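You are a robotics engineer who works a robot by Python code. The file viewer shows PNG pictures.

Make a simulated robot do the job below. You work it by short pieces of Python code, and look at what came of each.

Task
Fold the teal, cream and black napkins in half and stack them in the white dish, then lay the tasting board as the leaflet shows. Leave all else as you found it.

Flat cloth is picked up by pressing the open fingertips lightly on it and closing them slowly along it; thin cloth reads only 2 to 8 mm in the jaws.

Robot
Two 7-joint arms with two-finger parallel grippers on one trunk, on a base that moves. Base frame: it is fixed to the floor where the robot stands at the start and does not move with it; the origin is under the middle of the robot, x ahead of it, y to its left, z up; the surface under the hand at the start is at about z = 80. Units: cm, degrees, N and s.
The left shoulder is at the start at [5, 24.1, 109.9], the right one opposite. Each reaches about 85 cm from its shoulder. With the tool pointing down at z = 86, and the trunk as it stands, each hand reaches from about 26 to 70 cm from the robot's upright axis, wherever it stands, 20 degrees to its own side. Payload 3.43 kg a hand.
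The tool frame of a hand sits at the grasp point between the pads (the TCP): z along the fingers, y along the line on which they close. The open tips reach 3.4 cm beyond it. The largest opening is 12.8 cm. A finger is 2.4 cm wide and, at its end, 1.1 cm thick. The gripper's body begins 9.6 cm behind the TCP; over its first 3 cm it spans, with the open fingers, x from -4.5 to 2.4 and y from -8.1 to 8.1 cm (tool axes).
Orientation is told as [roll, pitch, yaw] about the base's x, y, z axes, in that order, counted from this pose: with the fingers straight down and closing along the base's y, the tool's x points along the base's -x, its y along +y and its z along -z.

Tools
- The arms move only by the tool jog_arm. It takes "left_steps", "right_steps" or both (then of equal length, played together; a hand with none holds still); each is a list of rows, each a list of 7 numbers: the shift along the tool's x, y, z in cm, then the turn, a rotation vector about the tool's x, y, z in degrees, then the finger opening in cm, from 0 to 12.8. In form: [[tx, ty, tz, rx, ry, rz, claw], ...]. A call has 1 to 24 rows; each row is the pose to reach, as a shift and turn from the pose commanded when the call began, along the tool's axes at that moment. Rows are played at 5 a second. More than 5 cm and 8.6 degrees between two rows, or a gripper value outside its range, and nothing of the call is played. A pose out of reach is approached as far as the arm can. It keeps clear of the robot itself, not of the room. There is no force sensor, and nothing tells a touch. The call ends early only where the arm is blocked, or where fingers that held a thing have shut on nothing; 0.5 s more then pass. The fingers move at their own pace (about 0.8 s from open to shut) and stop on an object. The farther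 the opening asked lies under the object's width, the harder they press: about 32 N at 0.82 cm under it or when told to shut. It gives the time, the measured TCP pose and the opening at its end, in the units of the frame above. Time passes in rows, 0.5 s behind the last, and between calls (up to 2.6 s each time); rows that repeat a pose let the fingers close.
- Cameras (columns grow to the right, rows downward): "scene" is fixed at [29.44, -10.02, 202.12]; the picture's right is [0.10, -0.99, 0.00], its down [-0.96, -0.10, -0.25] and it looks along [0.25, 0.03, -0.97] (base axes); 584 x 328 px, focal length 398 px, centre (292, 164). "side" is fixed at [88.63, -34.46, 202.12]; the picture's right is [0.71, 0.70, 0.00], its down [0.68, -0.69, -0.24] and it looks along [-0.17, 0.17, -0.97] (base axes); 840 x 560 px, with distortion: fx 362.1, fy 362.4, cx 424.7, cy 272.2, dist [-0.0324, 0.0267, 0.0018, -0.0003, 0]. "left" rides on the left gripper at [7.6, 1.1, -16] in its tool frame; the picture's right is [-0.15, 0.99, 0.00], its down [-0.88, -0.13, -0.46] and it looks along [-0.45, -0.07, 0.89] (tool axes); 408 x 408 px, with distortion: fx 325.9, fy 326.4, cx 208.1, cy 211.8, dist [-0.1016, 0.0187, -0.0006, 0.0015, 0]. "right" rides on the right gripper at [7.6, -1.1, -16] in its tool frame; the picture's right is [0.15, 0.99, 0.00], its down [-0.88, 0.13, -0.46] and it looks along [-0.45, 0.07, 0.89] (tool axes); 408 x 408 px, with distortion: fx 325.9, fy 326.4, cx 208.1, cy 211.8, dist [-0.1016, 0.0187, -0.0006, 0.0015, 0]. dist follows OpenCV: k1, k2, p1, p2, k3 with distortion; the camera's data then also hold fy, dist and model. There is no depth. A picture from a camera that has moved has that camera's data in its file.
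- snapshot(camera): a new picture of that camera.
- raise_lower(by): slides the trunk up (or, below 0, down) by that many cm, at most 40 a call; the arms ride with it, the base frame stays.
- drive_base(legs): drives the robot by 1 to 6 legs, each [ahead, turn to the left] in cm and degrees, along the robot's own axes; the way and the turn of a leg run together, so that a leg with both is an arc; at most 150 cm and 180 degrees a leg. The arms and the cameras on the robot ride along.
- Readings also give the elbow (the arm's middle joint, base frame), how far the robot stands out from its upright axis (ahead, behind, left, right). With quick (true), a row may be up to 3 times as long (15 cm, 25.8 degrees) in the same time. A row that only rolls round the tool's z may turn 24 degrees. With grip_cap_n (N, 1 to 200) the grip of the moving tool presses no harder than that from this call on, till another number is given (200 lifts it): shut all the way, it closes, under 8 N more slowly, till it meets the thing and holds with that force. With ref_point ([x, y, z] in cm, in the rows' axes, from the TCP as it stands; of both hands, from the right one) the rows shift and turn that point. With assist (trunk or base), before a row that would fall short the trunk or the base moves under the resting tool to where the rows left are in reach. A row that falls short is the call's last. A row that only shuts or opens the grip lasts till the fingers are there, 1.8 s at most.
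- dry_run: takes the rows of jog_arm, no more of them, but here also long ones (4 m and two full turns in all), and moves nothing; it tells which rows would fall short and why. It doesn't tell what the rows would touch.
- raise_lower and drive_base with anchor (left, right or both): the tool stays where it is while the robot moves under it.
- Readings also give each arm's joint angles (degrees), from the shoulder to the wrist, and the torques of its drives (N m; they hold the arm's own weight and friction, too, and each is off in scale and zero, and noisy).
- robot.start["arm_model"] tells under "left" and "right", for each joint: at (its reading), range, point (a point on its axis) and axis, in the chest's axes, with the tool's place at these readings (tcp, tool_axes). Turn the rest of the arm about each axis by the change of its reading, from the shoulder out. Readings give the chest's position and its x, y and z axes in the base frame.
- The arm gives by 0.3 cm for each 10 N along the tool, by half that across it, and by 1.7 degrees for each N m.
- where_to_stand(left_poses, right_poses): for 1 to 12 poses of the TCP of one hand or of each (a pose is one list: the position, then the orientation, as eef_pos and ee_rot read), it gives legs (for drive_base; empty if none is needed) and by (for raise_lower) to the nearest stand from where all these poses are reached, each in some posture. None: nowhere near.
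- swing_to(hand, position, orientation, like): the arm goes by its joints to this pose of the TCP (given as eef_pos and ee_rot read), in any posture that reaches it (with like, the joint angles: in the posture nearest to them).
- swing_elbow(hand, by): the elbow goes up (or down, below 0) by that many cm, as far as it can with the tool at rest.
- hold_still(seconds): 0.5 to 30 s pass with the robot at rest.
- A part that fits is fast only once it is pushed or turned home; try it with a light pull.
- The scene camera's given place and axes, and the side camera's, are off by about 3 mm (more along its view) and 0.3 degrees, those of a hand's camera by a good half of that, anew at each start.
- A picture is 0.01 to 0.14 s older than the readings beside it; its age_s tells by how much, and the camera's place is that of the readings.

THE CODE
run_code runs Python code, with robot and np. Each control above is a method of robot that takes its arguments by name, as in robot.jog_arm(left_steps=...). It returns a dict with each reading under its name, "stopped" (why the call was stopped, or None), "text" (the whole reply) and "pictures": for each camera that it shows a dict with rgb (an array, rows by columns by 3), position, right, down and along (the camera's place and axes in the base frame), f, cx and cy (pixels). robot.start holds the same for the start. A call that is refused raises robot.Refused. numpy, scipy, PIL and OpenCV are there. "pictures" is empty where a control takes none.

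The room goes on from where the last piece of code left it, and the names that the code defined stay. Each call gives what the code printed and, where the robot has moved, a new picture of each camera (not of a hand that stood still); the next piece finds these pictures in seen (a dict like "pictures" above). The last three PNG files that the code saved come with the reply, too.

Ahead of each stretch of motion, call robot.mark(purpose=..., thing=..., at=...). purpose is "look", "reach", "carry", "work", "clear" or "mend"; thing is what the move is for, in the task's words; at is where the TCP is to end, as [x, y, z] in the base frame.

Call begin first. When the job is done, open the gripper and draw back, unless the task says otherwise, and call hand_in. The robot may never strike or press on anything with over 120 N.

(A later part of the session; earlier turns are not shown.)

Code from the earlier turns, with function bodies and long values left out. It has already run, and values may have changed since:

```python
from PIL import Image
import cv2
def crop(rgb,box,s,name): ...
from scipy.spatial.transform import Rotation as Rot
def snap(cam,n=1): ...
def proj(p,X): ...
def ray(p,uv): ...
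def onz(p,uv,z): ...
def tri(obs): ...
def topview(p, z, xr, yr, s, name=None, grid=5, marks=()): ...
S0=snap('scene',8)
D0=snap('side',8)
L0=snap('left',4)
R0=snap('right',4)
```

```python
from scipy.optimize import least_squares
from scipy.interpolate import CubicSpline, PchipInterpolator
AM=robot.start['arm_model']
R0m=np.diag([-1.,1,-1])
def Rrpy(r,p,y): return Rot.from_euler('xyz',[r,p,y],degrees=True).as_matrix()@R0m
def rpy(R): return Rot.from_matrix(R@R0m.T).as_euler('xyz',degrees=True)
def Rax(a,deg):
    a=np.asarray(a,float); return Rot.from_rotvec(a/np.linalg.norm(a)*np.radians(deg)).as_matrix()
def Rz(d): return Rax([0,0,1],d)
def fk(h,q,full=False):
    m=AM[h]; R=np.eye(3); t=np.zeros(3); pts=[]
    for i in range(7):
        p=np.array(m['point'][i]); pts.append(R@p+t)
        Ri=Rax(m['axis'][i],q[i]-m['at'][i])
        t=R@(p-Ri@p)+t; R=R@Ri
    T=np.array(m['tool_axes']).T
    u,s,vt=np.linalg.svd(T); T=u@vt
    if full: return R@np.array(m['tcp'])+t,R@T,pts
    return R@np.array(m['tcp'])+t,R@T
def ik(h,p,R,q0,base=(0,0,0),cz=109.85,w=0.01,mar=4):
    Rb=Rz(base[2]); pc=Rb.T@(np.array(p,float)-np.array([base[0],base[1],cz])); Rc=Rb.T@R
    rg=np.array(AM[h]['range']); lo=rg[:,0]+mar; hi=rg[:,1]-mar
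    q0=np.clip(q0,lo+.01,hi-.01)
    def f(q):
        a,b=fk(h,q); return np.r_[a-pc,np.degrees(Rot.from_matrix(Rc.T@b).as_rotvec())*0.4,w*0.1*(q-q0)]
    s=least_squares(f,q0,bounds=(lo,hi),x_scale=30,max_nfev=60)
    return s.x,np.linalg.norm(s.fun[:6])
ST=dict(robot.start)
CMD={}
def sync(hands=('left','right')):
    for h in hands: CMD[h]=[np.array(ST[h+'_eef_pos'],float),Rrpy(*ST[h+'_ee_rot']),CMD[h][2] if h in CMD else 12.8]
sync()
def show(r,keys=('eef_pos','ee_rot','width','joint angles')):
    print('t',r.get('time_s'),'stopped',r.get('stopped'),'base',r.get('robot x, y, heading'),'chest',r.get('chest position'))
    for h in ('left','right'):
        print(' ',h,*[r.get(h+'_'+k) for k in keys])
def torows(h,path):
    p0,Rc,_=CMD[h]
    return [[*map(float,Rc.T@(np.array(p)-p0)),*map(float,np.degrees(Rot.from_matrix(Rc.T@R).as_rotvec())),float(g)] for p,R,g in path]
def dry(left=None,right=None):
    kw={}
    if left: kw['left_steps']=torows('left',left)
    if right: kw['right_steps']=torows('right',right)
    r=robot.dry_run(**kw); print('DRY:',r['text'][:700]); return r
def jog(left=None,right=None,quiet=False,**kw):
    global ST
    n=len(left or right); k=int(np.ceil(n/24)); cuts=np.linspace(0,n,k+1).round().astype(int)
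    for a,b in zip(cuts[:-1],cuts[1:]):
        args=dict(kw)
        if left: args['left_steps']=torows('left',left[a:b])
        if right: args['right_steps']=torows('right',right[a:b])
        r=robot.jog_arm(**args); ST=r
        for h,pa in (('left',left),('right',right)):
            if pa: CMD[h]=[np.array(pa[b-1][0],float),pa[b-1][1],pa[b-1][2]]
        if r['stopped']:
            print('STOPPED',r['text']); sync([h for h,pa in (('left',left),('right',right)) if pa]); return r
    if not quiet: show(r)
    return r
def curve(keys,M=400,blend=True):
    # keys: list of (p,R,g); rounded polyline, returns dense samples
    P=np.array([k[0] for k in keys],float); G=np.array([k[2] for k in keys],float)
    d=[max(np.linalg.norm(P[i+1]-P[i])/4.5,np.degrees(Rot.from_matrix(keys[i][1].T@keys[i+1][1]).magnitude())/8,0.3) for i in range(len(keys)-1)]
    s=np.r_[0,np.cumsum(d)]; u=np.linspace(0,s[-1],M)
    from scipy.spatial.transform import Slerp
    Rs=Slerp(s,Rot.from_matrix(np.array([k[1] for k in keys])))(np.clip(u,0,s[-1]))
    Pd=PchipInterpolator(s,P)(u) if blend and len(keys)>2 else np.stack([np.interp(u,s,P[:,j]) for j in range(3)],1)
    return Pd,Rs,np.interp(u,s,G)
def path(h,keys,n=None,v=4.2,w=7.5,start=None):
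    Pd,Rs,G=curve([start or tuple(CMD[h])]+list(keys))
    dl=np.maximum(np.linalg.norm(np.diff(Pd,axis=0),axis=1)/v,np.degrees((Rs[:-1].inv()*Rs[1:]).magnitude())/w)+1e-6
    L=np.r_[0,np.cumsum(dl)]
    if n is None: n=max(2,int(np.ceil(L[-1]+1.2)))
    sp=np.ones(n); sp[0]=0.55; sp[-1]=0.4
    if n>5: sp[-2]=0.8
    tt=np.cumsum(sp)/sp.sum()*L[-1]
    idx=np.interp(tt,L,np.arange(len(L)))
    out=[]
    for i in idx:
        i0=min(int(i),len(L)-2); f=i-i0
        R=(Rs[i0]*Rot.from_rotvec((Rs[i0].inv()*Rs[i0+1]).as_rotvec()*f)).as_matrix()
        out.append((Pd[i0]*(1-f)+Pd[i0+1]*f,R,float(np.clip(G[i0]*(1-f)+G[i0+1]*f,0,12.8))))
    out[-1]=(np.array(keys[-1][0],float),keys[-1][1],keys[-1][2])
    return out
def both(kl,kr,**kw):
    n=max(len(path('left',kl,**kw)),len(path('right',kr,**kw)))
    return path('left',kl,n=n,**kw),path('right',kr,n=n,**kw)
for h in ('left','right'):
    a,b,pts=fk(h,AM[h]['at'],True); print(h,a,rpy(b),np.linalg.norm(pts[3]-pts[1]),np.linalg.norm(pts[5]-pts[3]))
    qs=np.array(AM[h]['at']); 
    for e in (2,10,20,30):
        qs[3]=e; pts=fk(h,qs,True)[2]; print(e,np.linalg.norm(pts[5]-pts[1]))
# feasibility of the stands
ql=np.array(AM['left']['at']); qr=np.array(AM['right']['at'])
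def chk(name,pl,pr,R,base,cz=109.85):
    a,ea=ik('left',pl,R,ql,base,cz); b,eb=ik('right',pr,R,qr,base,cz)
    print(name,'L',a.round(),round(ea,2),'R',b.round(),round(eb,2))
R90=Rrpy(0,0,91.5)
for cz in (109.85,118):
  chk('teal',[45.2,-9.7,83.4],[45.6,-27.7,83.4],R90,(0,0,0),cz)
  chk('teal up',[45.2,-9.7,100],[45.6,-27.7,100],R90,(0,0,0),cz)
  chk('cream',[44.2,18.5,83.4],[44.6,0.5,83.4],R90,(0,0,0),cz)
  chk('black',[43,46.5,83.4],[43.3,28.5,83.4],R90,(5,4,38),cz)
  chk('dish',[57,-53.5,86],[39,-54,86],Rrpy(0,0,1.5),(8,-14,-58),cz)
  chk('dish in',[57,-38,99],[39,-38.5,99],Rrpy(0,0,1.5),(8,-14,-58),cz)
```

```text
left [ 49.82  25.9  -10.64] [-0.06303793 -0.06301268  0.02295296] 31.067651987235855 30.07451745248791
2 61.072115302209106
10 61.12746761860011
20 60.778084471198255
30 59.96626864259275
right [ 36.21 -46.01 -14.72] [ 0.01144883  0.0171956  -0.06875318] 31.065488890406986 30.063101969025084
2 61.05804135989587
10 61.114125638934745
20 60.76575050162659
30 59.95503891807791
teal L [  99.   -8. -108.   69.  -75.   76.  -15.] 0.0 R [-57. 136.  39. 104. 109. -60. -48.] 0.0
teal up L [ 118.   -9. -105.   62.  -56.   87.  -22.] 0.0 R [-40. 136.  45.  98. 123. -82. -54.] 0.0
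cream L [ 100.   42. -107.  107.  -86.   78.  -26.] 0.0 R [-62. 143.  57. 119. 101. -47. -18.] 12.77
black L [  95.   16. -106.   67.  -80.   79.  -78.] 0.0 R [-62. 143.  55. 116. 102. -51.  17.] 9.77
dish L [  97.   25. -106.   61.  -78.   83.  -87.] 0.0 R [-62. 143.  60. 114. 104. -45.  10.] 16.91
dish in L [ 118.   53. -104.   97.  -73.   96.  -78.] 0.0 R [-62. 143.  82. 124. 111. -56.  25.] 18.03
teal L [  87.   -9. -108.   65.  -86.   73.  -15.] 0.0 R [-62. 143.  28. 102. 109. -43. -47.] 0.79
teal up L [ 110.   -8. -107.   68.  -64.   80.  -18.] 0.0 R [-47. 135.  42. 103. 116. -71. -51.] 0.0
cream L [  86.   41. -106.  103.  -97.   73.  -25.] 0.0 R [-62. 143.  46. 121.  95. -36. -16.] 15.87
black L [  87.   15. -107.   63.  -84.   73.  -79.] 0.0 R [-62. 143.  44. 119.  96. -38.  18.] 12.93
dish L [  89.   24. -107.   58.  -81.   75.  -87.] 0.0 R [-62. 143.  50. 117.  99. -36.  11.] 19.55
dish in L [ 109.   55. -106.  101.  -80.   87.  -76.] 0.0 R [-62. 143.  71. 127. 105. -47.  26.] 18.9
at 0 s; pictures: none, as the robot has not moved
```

```python
qr=np.array([95,40,105,90,80,-80,-50.])
for cz in (109.85,):
  chk('teal',[45.2,-9.7,83.4],[45.6,-27.7,83.4],R90,(0,0,0),cz)
  chk('teal up',[45.2,-9.7,100],[45.6,-27.7,100],R90,(0,0,0),cz)
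  chk('cream',[44.2,18.5,83.4],[44.6,0.5,83.4],R90,(0,0,0),cz)
  chk('black',[43,46.5,83.4],[43.3,28.5,83.4],R90,(5,4,38),cz)
  chk('dish',[57,-53.5,86],[39,-54,86],Rrpy(0,0,1.5),(8,-14,-58),cz)
  chk('dish in',[57,-38,99],[39,-38.5,99],Rrpy(0,0,1.5),(8,-14,-58),cz)
  for b in [(6,-12,-55),(5,-14,-60),(4,-20,-55),(5,-25,-45),(5,-30,-35)]:
    chk('dish %s'%(b,),[57,-53.5,86],[39,-54,86],Rrpy(0,0,1.5),b,cz)
# body: triangulate knee / chest
def ridge(p,z,name,xr,yr,s=14): return topview(p,z,xr,yr,s,name)
a=topview(D0,85,(-35,35),(-35,35),12,'a.png')
b=topview(S0,85,(-5,35),(-35,35),12,'b.png')
```

```text
teal L [  99.   -8. -108.   69.  -75.   76.  -15.] 0.0 R [123. -19. 143.  97.  58.  58.  36.] 3.76
teal up L [ 118.   -9. -105.   62.  -56.   87.  -22.] 0.0 R [143. -19. 143.  92.  40.  75.  50.] 3.2
cream L [ 100.   42. -107.  107.  -86.   78.  -26.] 0.0 R [ 87. -19. 143.   6.  50. 102. 104.] 13.89
black L [  95.   16. -106.   67.  -80.   79.  -78.] 0.0 R [ 87. -19. 143.   6.  44. 103. 142.] 12.69
dish L [  97.   25. -106.   61.  -78.   83.  -87.] 0.0 R [ 61. -19. 143.   6. 160. -10.   3.] 38.19
dish in L [ 118.   53. -104.   97.  -73.   96.  -78.] 0.0 R [  89.  -19.  143.    6.  160. -111.  -53.] 51.7
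dish (6, -12, -55) L [  95.   13. -104.   41.  -77.   85.  -97.] 0.0 R [ 66. -19. 143.   6. 160. -30.  -2.] 35.81
dish (5, -14, -60) L [  97.   29. -106.   58.  -78.   83.  -91.] 0.0 R [ 90. -19. 143.   6.  59.  94. 134.] 13.71
dish (4, -20, -55) L [  98.   32. -106.   68.  -79.   82.  -90.] 0.0 R [ 89. -19. 143.   6.  60.  98. 139.] 15.34
dish (5, -25, -45) L [  98.   25. -105.   69.  -79.   82.  -91.] 0.0 R [ 73. -19. 143.   6. 160. -91. -20.] 40.75
dish (5, -30, -35) L [  98.   18. -104.   68.  -79.   82.  -95.] 0.0 R [ 166.  143.  132.  140.  160.   61. -151.] 26.84
at 0 s; pictures: a.png, b.png
```

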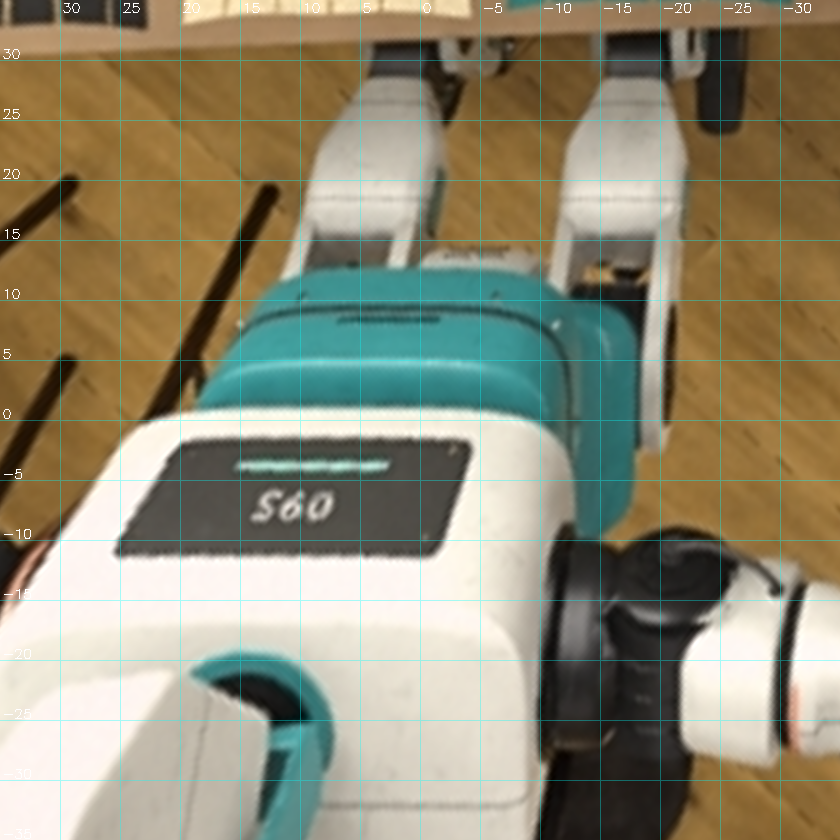

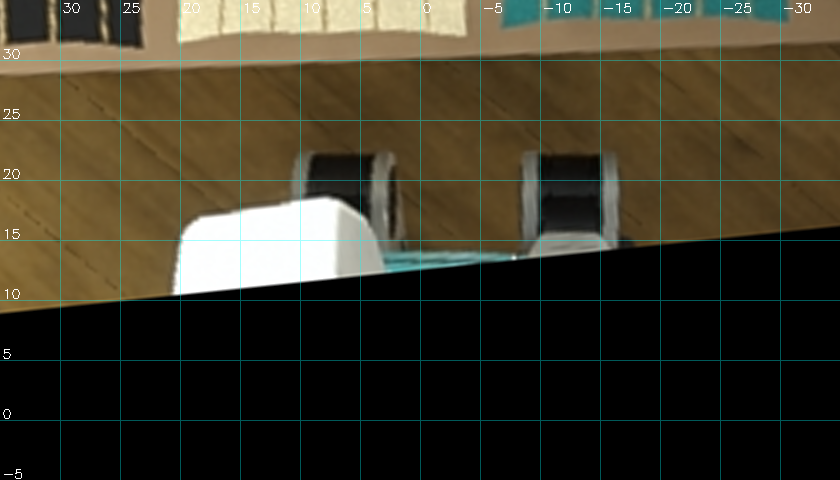

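```python
def wrap(a): return (np.asarray(a)+180)%360-180
def sub1(w,u,v):
    u=u-w*(w@u); v=v-w*(w@v); return np.degrees(np.arctan2(w@np.cross(u,v),u@v))
def dec3(w1,w2,w3,R):
    p=w3; q=R@w3; c=w1@w2
    al=(c*(w2@p)-w1@q)/(c*c-1); be=(c*(w1@q)-w2@p)/(c*c-1); n=np.cross(w1,w2)
    g2=(1-al*al-be*be-2*al*be*c)/(n@n)
    if g2<0: return []
    out=[]
    for g in (np.sqrt(g2),-np.sqrt(g2)):
        z=al*w1+be*w2+g*n; t2=sub1(w2,p,z); t1=sub1(w1,z,q)
        R3=(Rax(w1,t1)@Rax(w2,t2)).T@R; e=np.cross(w3,w2)
        out.append((t1,t2,sub1(w3,e,R3@e)))
    return out
GE={}
for h in ('left','right'):
    m=AM[h]; ax=[np.array(a)/np.linalg.norm(a) for a in m['axis']]; pt=[np.array(a) for a in m['point']]
    es=np.arange(8,144.1,0.25); Ws=np.array([Rax(ax[3],e-m['at'][3])@(pt[5]-pt[3])+pt[3] for e in es])
    T=fk(h,m['at'])[1]
    GE[h]=dict(ax=ax,pt=pt,es=es,Ws=Ws,ds=np.linalg.norm(Ws-pt[1],axis=1),T=T,wt=T.T@(pt[5]-np.array(m['tcp'])))
def allik(h,p,R,base=(0,0,0),cz=109.85,step=10):
    g=GE[h]; m=AM[h]; Rb=Rz(base[2]); pc=Rb.T@(np.array(p,float)-np.array([base[0],base[1],cz])); Rc=Rb.T@R
    S=g['pt'][1]; W=pc+Rc@g['wt']; d=np.linalg.norm(W-S)
    if d>g['ds'].max() or d<g['ds'].min(): return d,[]
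    e=np.interp(-d,-g['ds'],g['es']); R4=Rax(g['ax'][3],e-m['at'][3]); W0=R4@(g['pt'][5]-g['pt'][3])+g['pt'][3]
    Ra=Rot.align_vectors([W-S],[W0-S])[0].as_matrix(); rg=np.array(m['range']); out=[]
    for sw in np.arange(0,360,step):
        Rs=Rax(W-S,sw)@Ra; E=Rb@(Rs@(g['pt'][3]-S)+S)+np.array([base[0],base[1],cz])
        for a in dec3(*g['ax'][:3],Rs):
            qa=wrap(np.array(a)+m['at'][:3])
            if (qa<rg[:3,0]).any() or (qa>rg[:3,1]).any(): continue
            for b in dec3(*g['ax'][4:],(Rs@R4).T@Rc@g['T'].T):
                q=np.r_[qa,e,wrap(np.array(b)+m['at'][4:])]
                mg=np.minimum(q-rg[:,0],rg[:,1]-q).min()
                if mg>0: out.append((q,mg,E))
    return d,out
def near(h,p,R,q0,base=(0,0,0),cz=109.85,mar=8,pr=True,name=''):
    d,o=allik(h,p,R,base,cz,5); o2=[x for x in o if x[1]>mar] or o
    if not o2:
        if pr: print(name,h,'d=%.1f none'%d)
        return None
    b=min(o2,key=lambda x:np.linalg.norm(x[0]-q0))
    if pr: print(name,h,'d=%.1f'%d,b[0].round().astype(int),'mg %.0f'%b[1],'elbow',b[2].round())
    return b[0]
d,o=allik('right',[45.6,-27.7,90],R90,step=15)
for q,mg,E in o: print(q.round().astype(int),round(mg),E.round())
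```

```text
[ 111   54 -110  103  101  -84  -45] 31 [ 24. -48. 116.]
[ 111   54 -110  103  -79   84  135] 31 [ 24. -48. 116.]
[ 91  56 -84 103  92 -96 -43] 19 [ 24. -49. 110.]
[ 91  56 -84 103 -88  96 137] 19 [ 24. -49. 110.]
[  72   52  -60  103   83 -108  -44] 7 [ 25. -47. 105.]
[ 72  52 -60 103 -97 108 136] 7 [ 25. -47. 105.]
[-43 141  31 103 122 -62 -54] 6 [ 23. -43. 127.]
[-43 141  31 103 -58  62 126] 6 [ 23. -43. 127.]
[ 127   48 -132  103  111  -73  -48] 15 [ 23. -46. 122.]
[ 127   48 -132  103  -69   73  132] 15 [ 23. -46. 122.]
[-53 132  48 103 111 -73 -48] 13 [ 23. -46. 122.]
[-53 132  48 103 -69  73 132] 13 [ 23. -46. 122.]
at 0 s; pictures: none, as the robot has not moved
```

```python
qr=np.array([105,45,-105,90,95,-84,-45.]); ql=np.array([105,45,-105,90,-80,84,-45.])
def chk(name,pl,pr,R,base,cz=109.85):
    near('left',pl,R,ql,base,cz,name=name); near('right',pr,R,qr,base,cz,name=name)
chk('teal',[45.2,-9.7,83.4],[45.6,-27.7,83.4],R90,(0,0,0))
chk('teal up',[45.2,-9.7,100],[45.6,-27.7,100],R90,(0,0,0))
chk('cream',[44.2,18.5,83.4],[44.6,0.5,83.4],R90,(0,0,0))
chk('black',[43,46.5,83.4],[43.3,28.5,83.4],R90,(5,4,38))
for b in [(8,-14,-58),(5,-14,-60),(6,-20,-55),(7,-25,-45)]:
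    chk('dish %s'%(b,),[57,-53.5,86],[39,-54,86],Rrpy(0,0,1.5),b)
    chk('dish in',[57,-38,99],[39,-38.5,99],Rrpy(0,0,1.5),b)
q1=near('right',[45.6,-27.7,95],R90,qr)
q0=np.array(ST['right_joint angles'])
for t in np.linspace(0,1,7):
    a,b,pts=fk('right',q0+(q1-q0)*t,True); print((a+[0,0,109.85]).round(1),rpy(b).round(),(pts[3]+[0,0,109.85]).round())
# napkin outlines from both fixed cameras
def napmask(p,name):
    im=topview(p,80.2,(25,62),(-35,55),10,grid=0).astype(int); return im
A=napmask(S0,'s'); B=napmask(D0,'d')
def edges(im,y0,y1,kind):
    if kind=='teal': m=(im[...,1]-im[...,0])>15
    if kind=='cream': m=(im[...,1]>185)&(im[...,0]>200)
    if kind=='black': m=im.sum(-1)<230
    m=cv2.morphologyEx(m.astype(np.uint8),cv2.MORPH_CLOSE,np.ones((1,13),np.uint8))
    m[:,:int((55-y1)*10)]=0; m[:,int((55-y0)*10):]=0; m[:35]=0; m[325:]=0
    n,lab,st,cen=cv2.connectedComponentsWithStats(m); k=1+np.argmax(st[1:,4]); m=lab==k
    print(kind,'centre',np.round([62-cen[k][1]/10,55-cen[k][0]/10],2),'area',st[k,4]/100)
    yc=55-cen[k][0]/10
    for y in (yc+9,yc,yc-9):
        r=np.nonzero(m[:,int(round((55-y)*10))])[0]; print('   y %.1f near %.1f far %.1f mid %.2f'%(y,62-r.max()/10,62-r.min()/10,62-(r.max()+r.min())/20))
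for im in (A,B):
    edges(im,-33,-4.5,'teal'); edges(im,-5,23.5,'cream')
```

```text
teal left d=52.6 [  96   -7 -104   69  -79   79  -14] mg 16 elbow [ 35.  18. 112.]
teal right d=40.9 [  97   55 -104  104   92  -81  -43] mg 34 elbow [ 24. -48. 112.]
teal up left d=54.3 [112  -8 -95  62 -67  93 -19] mg 15 elbow [ 33.  18. 121.]
teal up right d=43.0 [ 117   52 -101   98  108  -98  -46] mg 17 elbow [ 23. -47. 119.]
cream left d=39.7 [ 101   42 -109  107  -85   77  -26] mg 37 elbow [ 29.  44. 114.]
cream right d=46.7 [  96   10 -103   88   96  -79  -15] mg 33 elbow [ 36. -28. 113.]
black left d=53.1 [  94   17 -103   67  -82   81  -77] mg 34 elbow [ 13.  50. 111.]
black right d=45.0 [  96   18 -103   93   95  -79   20] mg 36 elbow [ 52.   0. 113.]
dish (8, -14, -58) left d=54.6 [  95   26 -101   61  -81   85  -86] mg 30 elbow [ 56. -24. 112.]
dish (8, -14, -58) right d=53.9 [  98   -2 -103   64  103  -82    5] mg 21 elbow [  9. -55. 114.]
dish in left d=43.5 [ 115   53 -101   97  -74   97  -77] mg 18 elbow [ 61.  -9. 118.]
dish in right d=51.0 [118 -11 -97  74 119 -86  23] mg 12 elbow [ 11. -50. 124.]
dish (5, -14, -60) left d=55.2 [  97   29 -106   58  -78   83  -91] mg 32 elbow [ 54. -24. 113.]
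dish (5, -14, -60) right d=57.5 [ 94 -13 -99  47 100 -85  -2] mg 10 elbow [  9. -52. 112.]
dish in left d=44.6 [ 116   57 -102   94  -75   99  -82] mg 16 elbow [ 58.  -8. 118.]
dish in right d=54.5 [115 -19 -95  61 117 -90  18] mg 4 elbow [ 10. -47. 122.]
dish (6, -20, -55) left d=51.7 [  97   33 -103   72  -82   84  -86] mg 31 elbow [ 57. -24. 113.]
dish (6, -20, -55) right d=52.4 [  99   -4 -103   69  103  -80   15] mg 19 elbow [ 10. -61. 114.]
dish in left d=41.7 [ 118   59 -103  102  -74   98  -82] mg 17 elbow [ 59.  -8. 118.]
dish in right d=51.5 [117 -16 -93  73 118 -88  31] mg 7 elbow [ 13. -53. 123.]
dish (7, -25, -45) left d=51.3 [  97   25 -103   73  -81   83  -87] mg 32 elbow [ 56. -24. 113.]
dish (7, -25, -45) right d=46.3 [ 100    8 -103   89  101  -79   32] mg 31 elbow [ 13. -69. 115.]
dish in left d=41.6 [ 116   52 -101  102  -72   97  -84] mg 18 elbow [ 57.  -8. 119.]
dish in right d=47.8 [124 -10 -98  85 125 -81  43] mg 13 elbow [ 17. -58. 126.]
 right d=41.7 [ 114   54 -106  102  105  -91  -45] mg 24 elbow [ 23. -48. 117.]
[ 36.2 -46.   95.1] [ 0.  0. -0.] [  7. -54. 117.]
[ 35.9 -45.1  92.3] [ 8. -2.  8.] [  6. -55. 113.]
[ 37.4 -41.3  90. ] [15. -7. 20.] [  8. -55. 109.]
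[ 39.8 -36.   89.3] [ 17. -12.  37.] [ 12. -54. 107.]
[ 42.1 -30.9  90.1] [ 13. -14.  56.] [ 17. -53. 107.]
[ 43.9 -27.7  92. ] [  6. -11.  76.] [ 21. -51. 111.]
[ 45.6 -27.7  95. ] [ 0.  0. 91.] [ 23. -48. 117.]
teal centre [ 45.99 -19.15] area 619.08
   y -10.1 near 33.6 far 58.0 mid 45.80
   y -19.1 near 33.7 far 58.5 mid 46.10
   y -28.1 near 33.8 far 58.3 mid 46.05
cream centre [44.81  8.91] area 617.77
   y 17.9 near 32.4 far 56.9 mid 44.65
   y 8.9 near 32.5 far 57.6 mid 45.05
   y -0.1 near 32.6 far 57.1 mid 44.85
teal centre [ 45.2  -18.55] area 619.35
   y -9.6 near 32.7 far 57.2 mid 44.95
   y -18.6 near 32.9 far 58.0 mid 45.45
   y -27.6 near 33.0 far 57.4 mid 45.20
cream centre [44.05  9.45] area 618.55
   y 18.5 near 31.5 far 56.1 mid 43.80
   y 9.5 near 31.7 far 56.8 mid 44.25
   y 0.5 near 31.8 far 56.3 mid 44.05
at 0 s; pictures: none, as the robot has not moved
```

```python
R91=Rrpy(0,0,91)
q1=near('right',[45.65,-27.8,101],R91,qr)
q0=np.array(ST['right_joint angles'])
low=[]
for t in np.linspace(0,1,21):
    a,b=fk('right',q0+(q1-q0)*t); low.append(min((a+b@[0,s*7.5,3.4])[2] for s in (1,-1))+109.85)
print('lowest tip',min(low))
robot.mark(purpose='reach',thing='teal napkin',at=[45.65,-27.8,83.4])
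ST=robot.swing_to(hand='right',position=[45.65,-27.8,101],orientation=[0,0,91],like=[float(x) for x in q1]); show(ST); sync()
pl,pr=both([([45.35,-6,95],R91,5.5),([45.35,-9.8,90],R91,5)],[([45.65,-27.8,90],R91,5)])
print(len(pl)); r=dry(pl,pr)
```

```text
right d=43.4 [ 119   52 -102   97  109  -99  -46] mg 16 elbow [ 23. -47. 119.]
lowest tip 85.92878062916738
t 4.7 stopped None base [0.12, -0.09, 0.0] chest [0.0, 0.01, 109.84]
  left [49.82, 25.91, 99.21] [-0.1, -0.1, 0.0] 12.79 [112.5, 45.0, -99.3, 88.0, -74.4, 97.2, -137.3]
  right [45.64, -27.76, 101.03] [-0.2, 0.2, 91.1] 12.79 [122.2, 51.3, -106.5, 97.3, 110.4, -96.6, -46.8]
15
DRY: every row is in reach
at 5 s; pictures: scene, right, side
```

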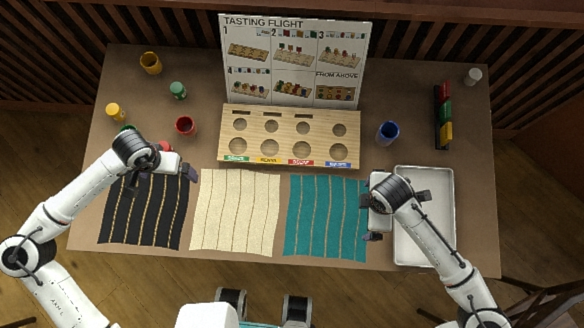

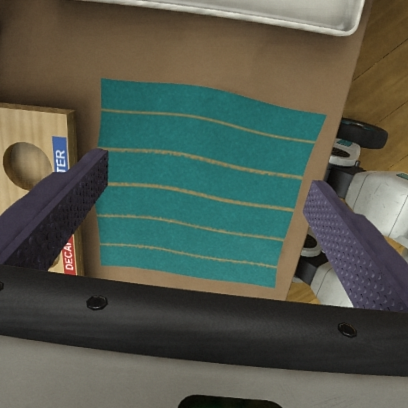

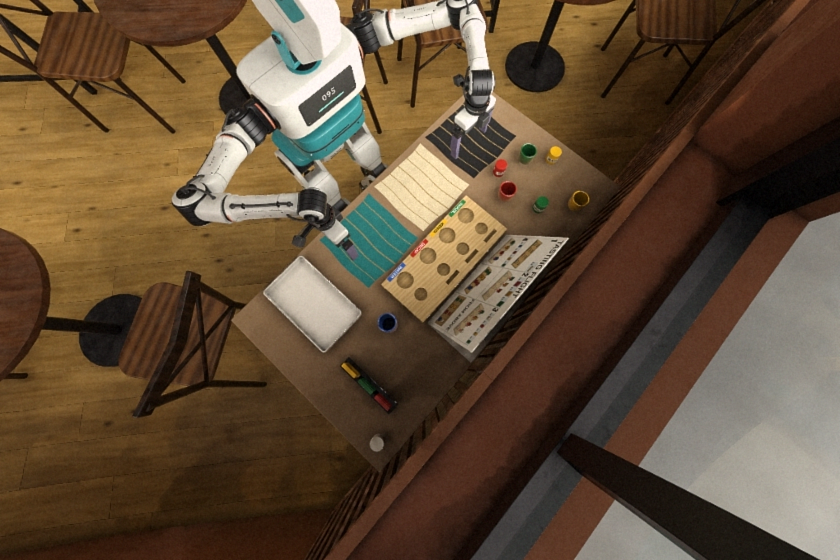

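```python
R1=snap('right',4); S1=snap('scene',6); D1=snap('side',6)
topview(R1,80.2,(28,72),(-42,2),22,'a.png')
def corner(p,X,win):
    uv=proj(p,X).astype(np.float32); s=4
    g=p['rgb'].astype(np.float32)
    return uv
# subpixel napkin corners by line fits in rectified views
def napcorners(p,kind,guess,z=80.2,s=20):
    out=[]
    for (x,y,sx,sy) in guess:  # sx,sy: direction into the cloth
        im=topview(p,z,(x-3,x+3),(y-3,y+3),s,grid=0).astype(float)
        def at(dx,dy): 
            r,c=int((3-dx)*s),int((3-dy)*s); return im[r-3:r+4,c-3:c+4].mean((0,1))
        ci=at(1.8*sx,1.3*sy); co=(at(-1.3*sx,-1.3*sy))
        f=((im-co)@(ci-co))/((ci-co)@(ci-co)); f=cv2.GaussianBlur(f,(0,0),1)
        ax=3-np.arange(f.shape[0])/s
        def cross(prof,sg):
            a=ax*sg; o=np.argsort(a); a=a[o]; v=prof[o]; k=np.nonzero((v[:-1]<0.5)&(v[1:]>=0.5)&(np.abs(a[:-1])<1.4))[0]
            if len(k)==0: return np.nan
            k=k[-1]; return sg*(a[k]+(0.5-v[k])/(v[k+1]-v[k])*(a[k+1]-a[k]))
        ds=np.arange(1.3,2.4,0.1)
        ex=np.array([cross(f[:,int((3-d*sy)*s)],sx) for d in ds]); ey=np.array([cross(f[int((3-d*sx)*s)],sy) for d in ds])
        out.append([x+np.nanmean(ex),y+np.nanmean(ey)])
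    return np.array(out)
gt=[(32.4,-6.3,1,-1),(32.9,-31.2,1,1),(57.4,-6.1,-1,-1),(58,-30.9,-1,1)]
for n,p in (('S0',S0),('D0',D0),('R1',R1),('R0',R0)):
    print(n,napcorners(p,'teal',gt if n!='R0' else gt[1:2]).round(2).tolist())
```

```text
S0 [[33.05, -6.76], [33.58, -31.4], [58.02, -6.48], [58.37, -31.17]]
D0 [[32.34, -6.21], [32.62, -30.79], [57.28, -5.92], [57.54, -30.63]]
code10:24: RuntimeWarning: Mean of empty slice
  out.append([x+np.nanmean(ex),y+np.nanmean(ey)])
R1 [[32.65, -6.47], [32.97, -31.09], [57.57, nan], [57.79, -30.98]]
R0 [[33.1, -31.24]]
at 5 s; pictures: a.png
```

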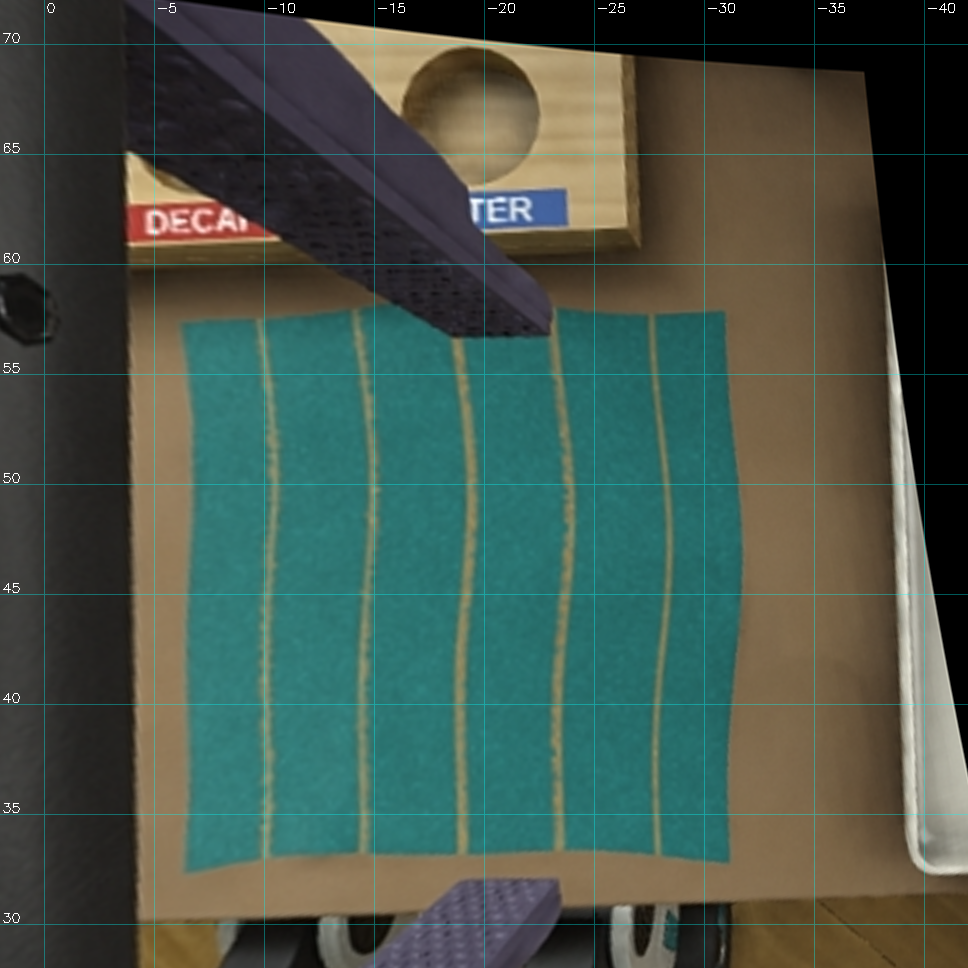

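```python
robot.mark(purpose='reach',thing='teal napkin',at=[45.35,-9.8,83.4])
pl,pr=both([([45.35,-7,93],R91,5.5),([45.35,-9.8,87],R91,5),([45.35,-9.8,84.3],R91,5)],[([45.55,-27.8,87],R91,5),([45.55,-27.8,84.3],R91,5)])
r=jog(pl,pr); print(r['left_joint torques'],r['right_joint torques'])
```

```text
t 8.4 stopped None base [0.12, -0.09, 0.0] chest [-0.01, -0.0, 109.85]
  left [45.33, -9.83, 84.26] [-0.1, -0.2, 91.1] 4.99 [102.1, -9.4, -110.9, 68.1, -69.8, 74.1, -16.4]
  right [45.48, -27.75, 84.26] [0.3, -0.1, 91.0] 4.99 [106.8, 53.3, -115.5, 103.7, 97.4, -76.3, -43.8]
[18.98, 3.02, 4.58, -2.67, 0.06, -0.26, 0.17] [11.9, -1.55, 6.38, -0.16, 0.06, -0.03, -0.02]
at 8 s; pictures: scene, right, left, side
```

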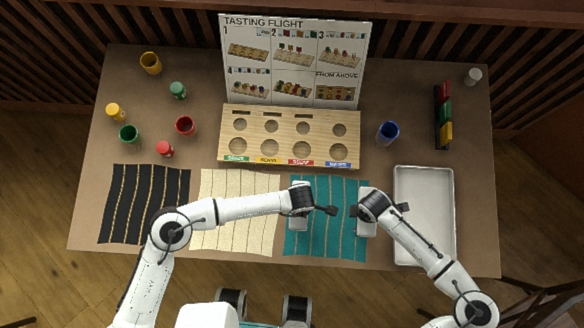

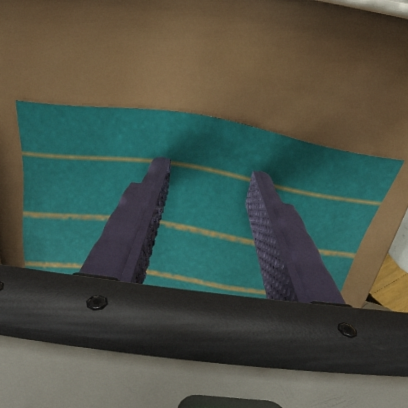

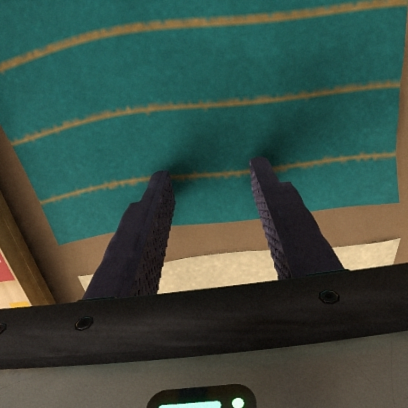

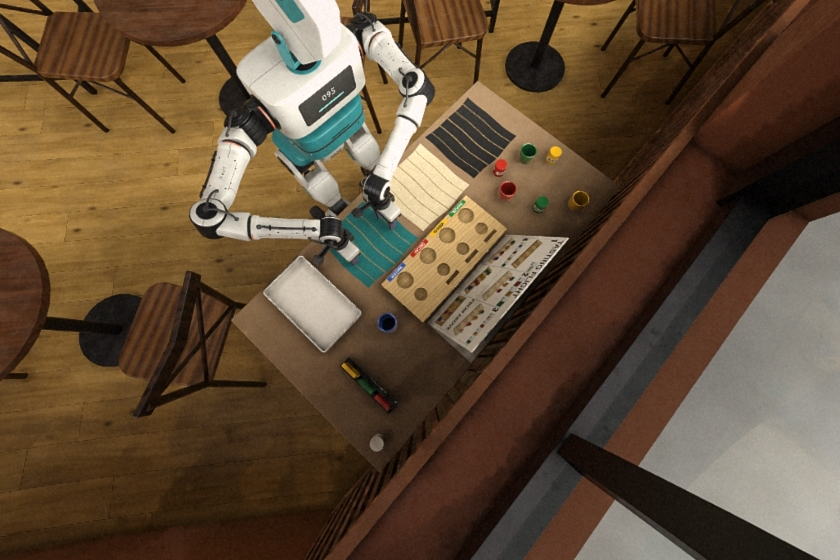

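```python
S2=snap('scene',8); D2=snap('side',8); R2=snap('right',3); L2=snap('left',3)
print('R2',napcorners(R2,'teal',[gt[1],gt[3]]).round(2).tolist())
print('L2',napcorners(L2,'teal',[gt[0],gt[2]]).round(2).tolist())
robot.mark(purpose='work',thing='teal napkin',at=[45.35,-9.8,83.3])
pl,pr=both([([45.35,-9.8,83.3],R91,5)],[([45.55,-27.8,83.3],R91,5)],v=0.5)
r=jog(pl,pr); print(r['left_joint torques'],r['right_joint torques'])
```

```text
R2 [[31.75, nan], [59.05, nan]]
L2 [[31.81, nan], [57.31, nan]]
t 9.4 stopped None base [0.12, -0.09, 0.0] chest [-0.08, 0.03, 109.87]
  left [45.36, -9.82, 83.56] [-0.1, -0.1, 91.1] 4.99 [101.3, -9.6, -111.4, 67.8, -70.3, 73.4, -16.5]
  right [45.46, -27.74, 83.51] [0.1, -0.1, 91.0] 4.99 [105.7, 53.3, -115.7, 103.7, 96.4, -75.4, -43.5]
[14.66, 1.51, 3.47, -2.74, 0.1, -0.33, 0.1] [9.43, -2.0, 5.22, 0.13, 0.08, 0.35, 0.04]
at 9 s; pictures: scene, right, left, side
```

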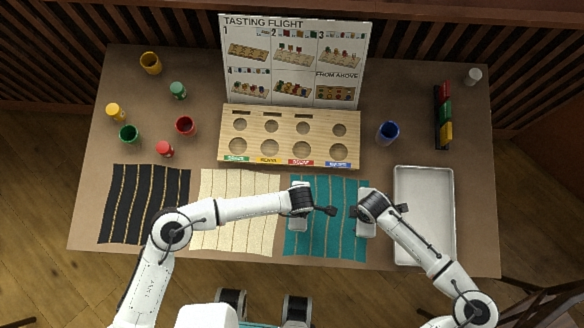

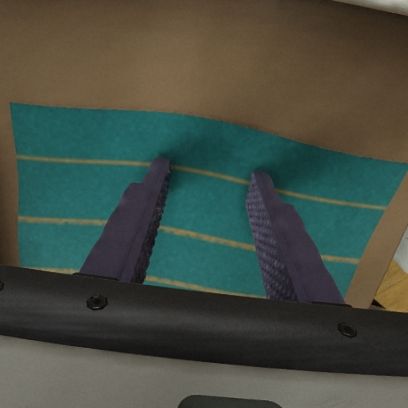

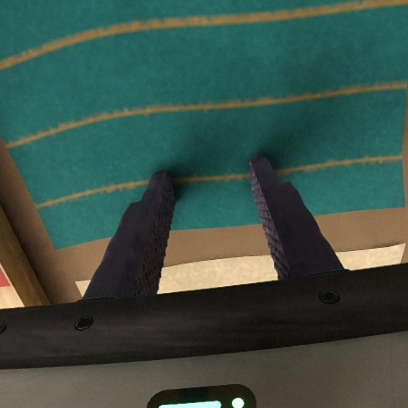

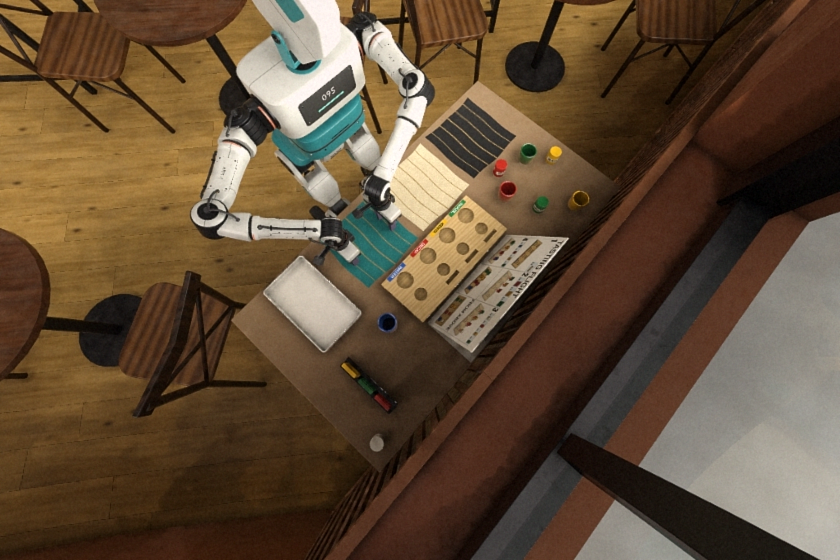

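```python
gs=[4.6,4.1,3.6,3.1,2.6,2.1,1.6,1.2,0,0,0]
pl=[(CMD['left'][0],CMD['left'][1],g) for g in gs]; pr=[(CMD['right'][0],CMD['right'][1],g) for g in gs]
r=jog(pl,pr); print(r['left_joint torques'],r['right_joint torques'])
```

```text
t 14.2 stopped None base [0.12, -0.09, 0.0] chest [-0.06, 0.02, 109.85]
  left [45.32, -9.84, 83.56] [-0.2, -0.1, 91.1] 0.2 [101.3, -9.5, -111.4, 68.0, -70.4, 73.4, -16.3]
  right [45.47, -27.72, 83.52] [-0.1, -0.2, 91.0] 0.2 [105.7, 53.5, -115.5, 103.9, 96.2, -75.3, -43.4]
[15.47, 2.35, 3.26, -2.0, 0.11, 0.11, 0.15] [10.22, -1.51, 4.95, -0.5, -0.23, -0.08, -0.04]
at 14 s; pictures: scene, right, left, side
```

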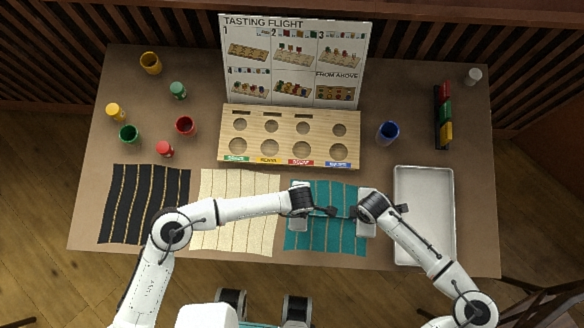

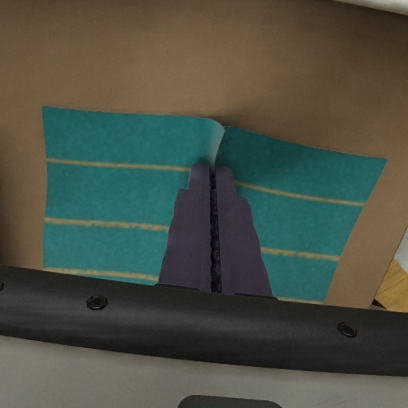

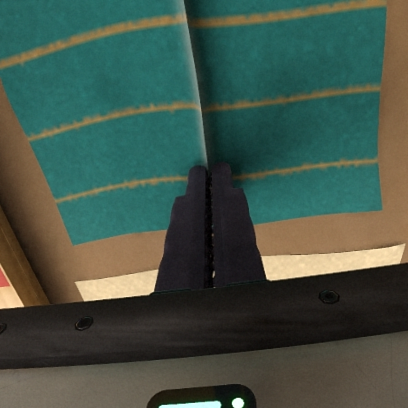

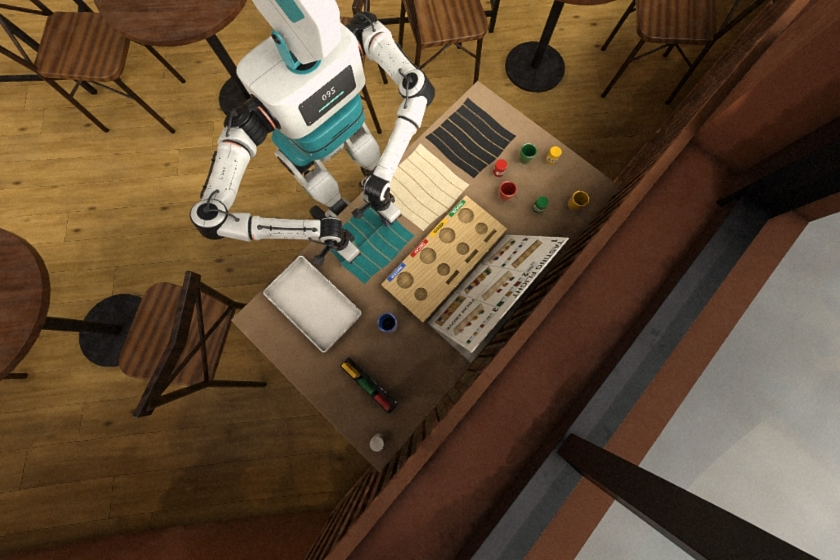

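```python
def pair(c,ang,z,g=0.,half=9.,tilt=0.):
    d=Rz(ang)@[1,0,0]; R=Rax(d,tilt)@Rrpy(0,0,ang); c=np.array([c[0],c[1],z],float)
    return (c+half*d,R,g),(c-half*d,R,g)
def pairpath(keys,half=9.,n=None,v=4.0,w=6.0):
    # keys: (cx,cy,z,ang,g,tilt); the hands keep their spacing on the whole way
    c0=(CMD['left'][0]+CMD['right'][0])/2
    K=[(np.array(k[:3],float),Rax(Rz(k[3])@[1,0,0],k[5] if len(k)>5 else 0)@Rrpy(0,0,k[3]),k[4]) for k in keys]
    pa=path('left',K,n=n,v=v,w=w,start=(c0,CMD['left'][1],CMD['left'][2]))
    e0=CMD['left'][0]-(c0-half*CMD['left'][1][:,0]); L=[];Rr=[]
    for i,(p,R,g) in enumerate(pa):
        e=e0*max(0,1-(i+1)/4)
        L.append((p-half*R[:,0]+e,R,g)); Rr.append((p+half*R[:,0]-e,R,g))
    return L,Rr
B=(8.7,-12.4,-55)
for c,z in (((46,-35),99),((48.2,-38),94),((48.4,-51),85.5)):
    a,b=pair(c,2,z); chk('dish',a[0],b[0],a[1],B)
pl,pr=pairpath([(45.45,-18.8,88,91,0),(45.45,-18.3,95,91,0),(44.5,-10,99,84,0),(40,17.6,99,57,0)],v=3.6,w=5)
print(len(pl)); r=dry(pl,pr)
```

```text
dish left d=41.8 [ 116   50 -101  101  -72   96  -73] mg 19 elbow [ 61.  -5. 119.]
dish right d=47.2 [118  -4 -95  86 119 -85  31] mg 19 elbow [ 11. -50. 124.]
dish left d=44.2 [ 107   47 -100   95  -78   92  -76] mg 23 elbow [ 61.  -8. 116.]
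dish right d=48.7 [112  -5 -99  82 113 -82  27] mg 18 elbow [ 12. -51. 121.]
dish left d=54.6 [  95   23 -101   61  -81   84  -86] mg 31 elbow [ 56. -21. 112.]
dish right d=52.0 [  97    3 -103   71  101  -81    9] mg 26 elbow [ 10. -55. 113.]
15
DRY: every row is in reach
at 14 s; pictures: scene, side
```

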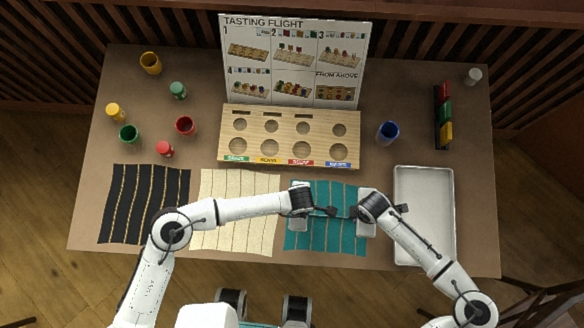

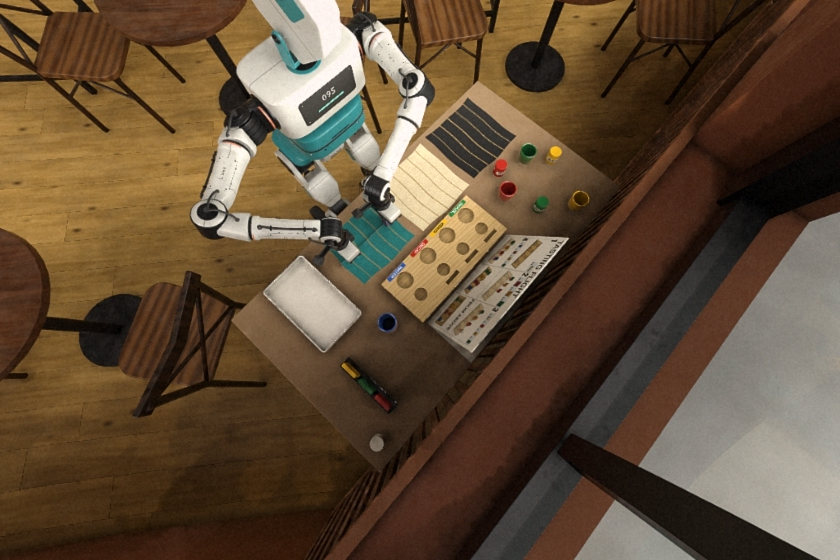

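```python
robot.mark(purpose='work',thing='teal napkin',at=[40,17.6,99])
pl,pr=pairpath([(45.45,-18.8,88,91,0),(45.45,-18.5,95.5,91,0),(44.5,-10,99,84,0),(40,17.6,99,57,0)],half=8.92,v=2.9,w=4)
print(len(pl)); r=jog(pl,pr)
crop(snap('side',3)['rgb'],(330,100,530,260),6,'a.png')
```

```text
19
t 18.7 stopped None base [0.12, -0.09, 0.0] chest [0.0, 0.0, 109.83]
  left [44.85, 25.1, 98.98] [0.2, 0.1, 57.2] 0.2 [118.3, 49.9, -104.0, 100.9, -70.7, 94.6, -73.3]
  right [35.2, 10.1, 99.11] [0.4, 0.0, 56.8] 0.2 [123.1, -4.9, -100.5, 85.7, 124.8, -80.7, 27.9]
at 19 s; pictures: scene, right, left, side, a.png
```

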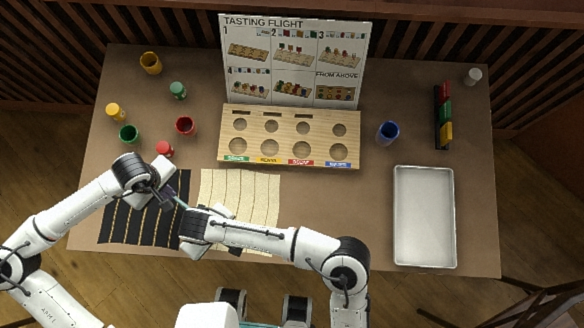

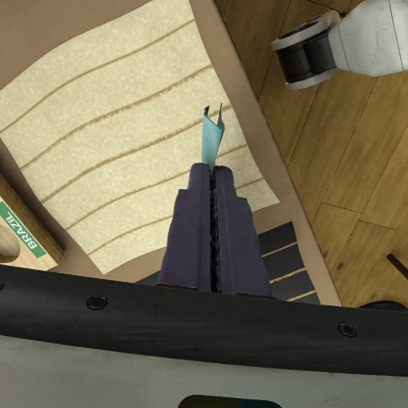

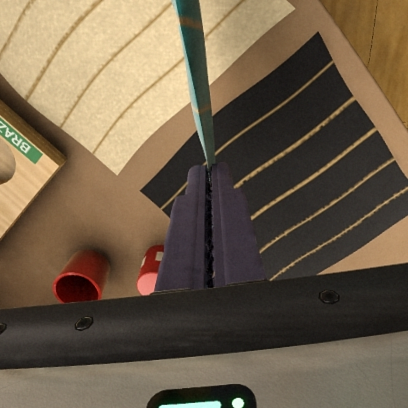

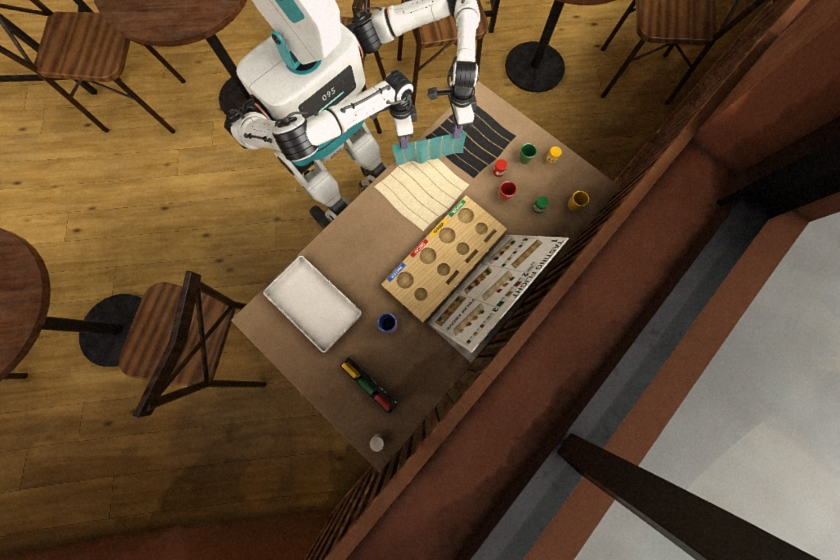

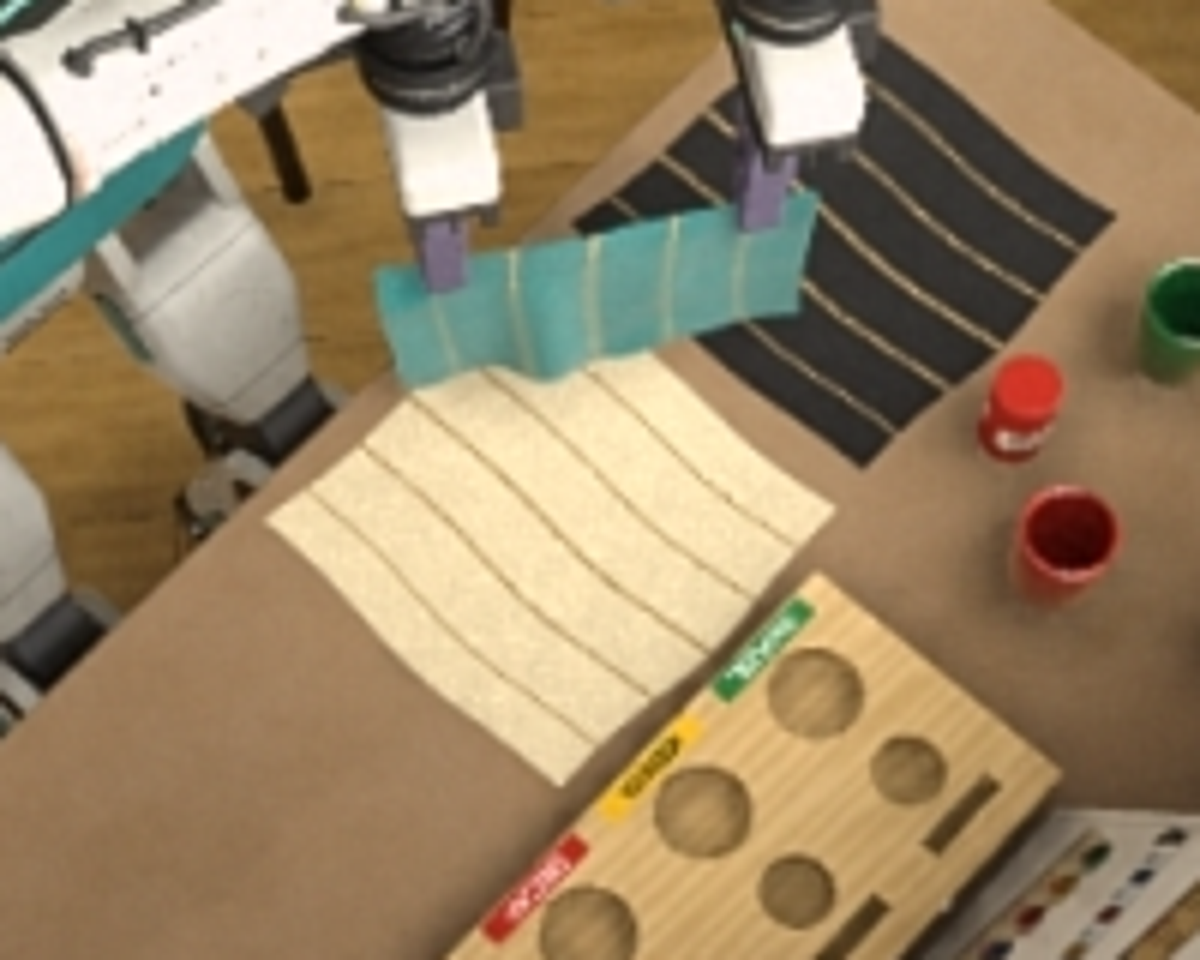

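```python
S3=snap('scene',8); D3=snap('side',8); R3=snap('right',3); L3=snap('left',3)
topview(S3,82.5,(28,68),(-62,-32),20,'a.png'); topview(D3,82.5,(28,68),(-62,-32),20,'b.png')
topview(L3,80.2,(25,72),(-6,56),18,'c.png')
gc=[(31.2,21.8,1,-1),(31.8,-3.2,1,1),(56.4,22.1,-1,-1),(57,-3,-1,1)]
gk=[(30.3,49.6,1,-1),(30.7,25,1,1),(55.2,50,-1,-1),(55.7,25.3,-1,1)]
import warnings; warnings.simplefilter('ignore')
for n,p in (('S0',S0),('D0',D0),('R3',R3),('L3',L3),('L0',L0)): print(n,'cream',napcorners(p,'',gc).round(2).tolist())
for n,p in (('S2',S2),('D2',D2),('L3',L3),('L0',L0)): print(n,'black',napcorners(p,'',gk).round(2).tolist())
robot.mark(purpose='carry',thing='teal napkin',at=[46,-35,99])
ST=robot.drive_base(legs=[[0,-55],[15,0]]); show(ST); sync()
```

```text
Traceback (most recent call last):
  File "code16", line 8, in <module>
    for n,p in (('S0',S0),('D0',D0),('R3',R3),('L3',L3),('L0',L0)): print(n,'cream',napcorners(p,'',gc).round(2).tolist())
                                                                                    ~~~~~~~~~~^^^^^^^^^
  File "code10", line 23, in napcorners
    ex=np.array([cross(f[:,int((3-d*sy)*s)],sx) for d in ds]); ey=np.array([cross(f[int((3-d*sx)*s)],sy) for d in ds])
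                                                                            ~~~~~^^^^^^^^^^^^^^^^^^^^^^^
  File "code10", line 19, in cross
    a=ax*sg; o=np.argsort(a); a=a[o]; v=prof[o]; k=np.nonzero((v[:-1]<0.5)&(v[1:]>=0.5)&(np.abs(a[:-1])<1.4))[0]
                                        ~~~~^^^
IndexError: index 120 is out of bounds for axis 0 with size 120
at 19 s; pictures: a.png, b.png, c.png
```

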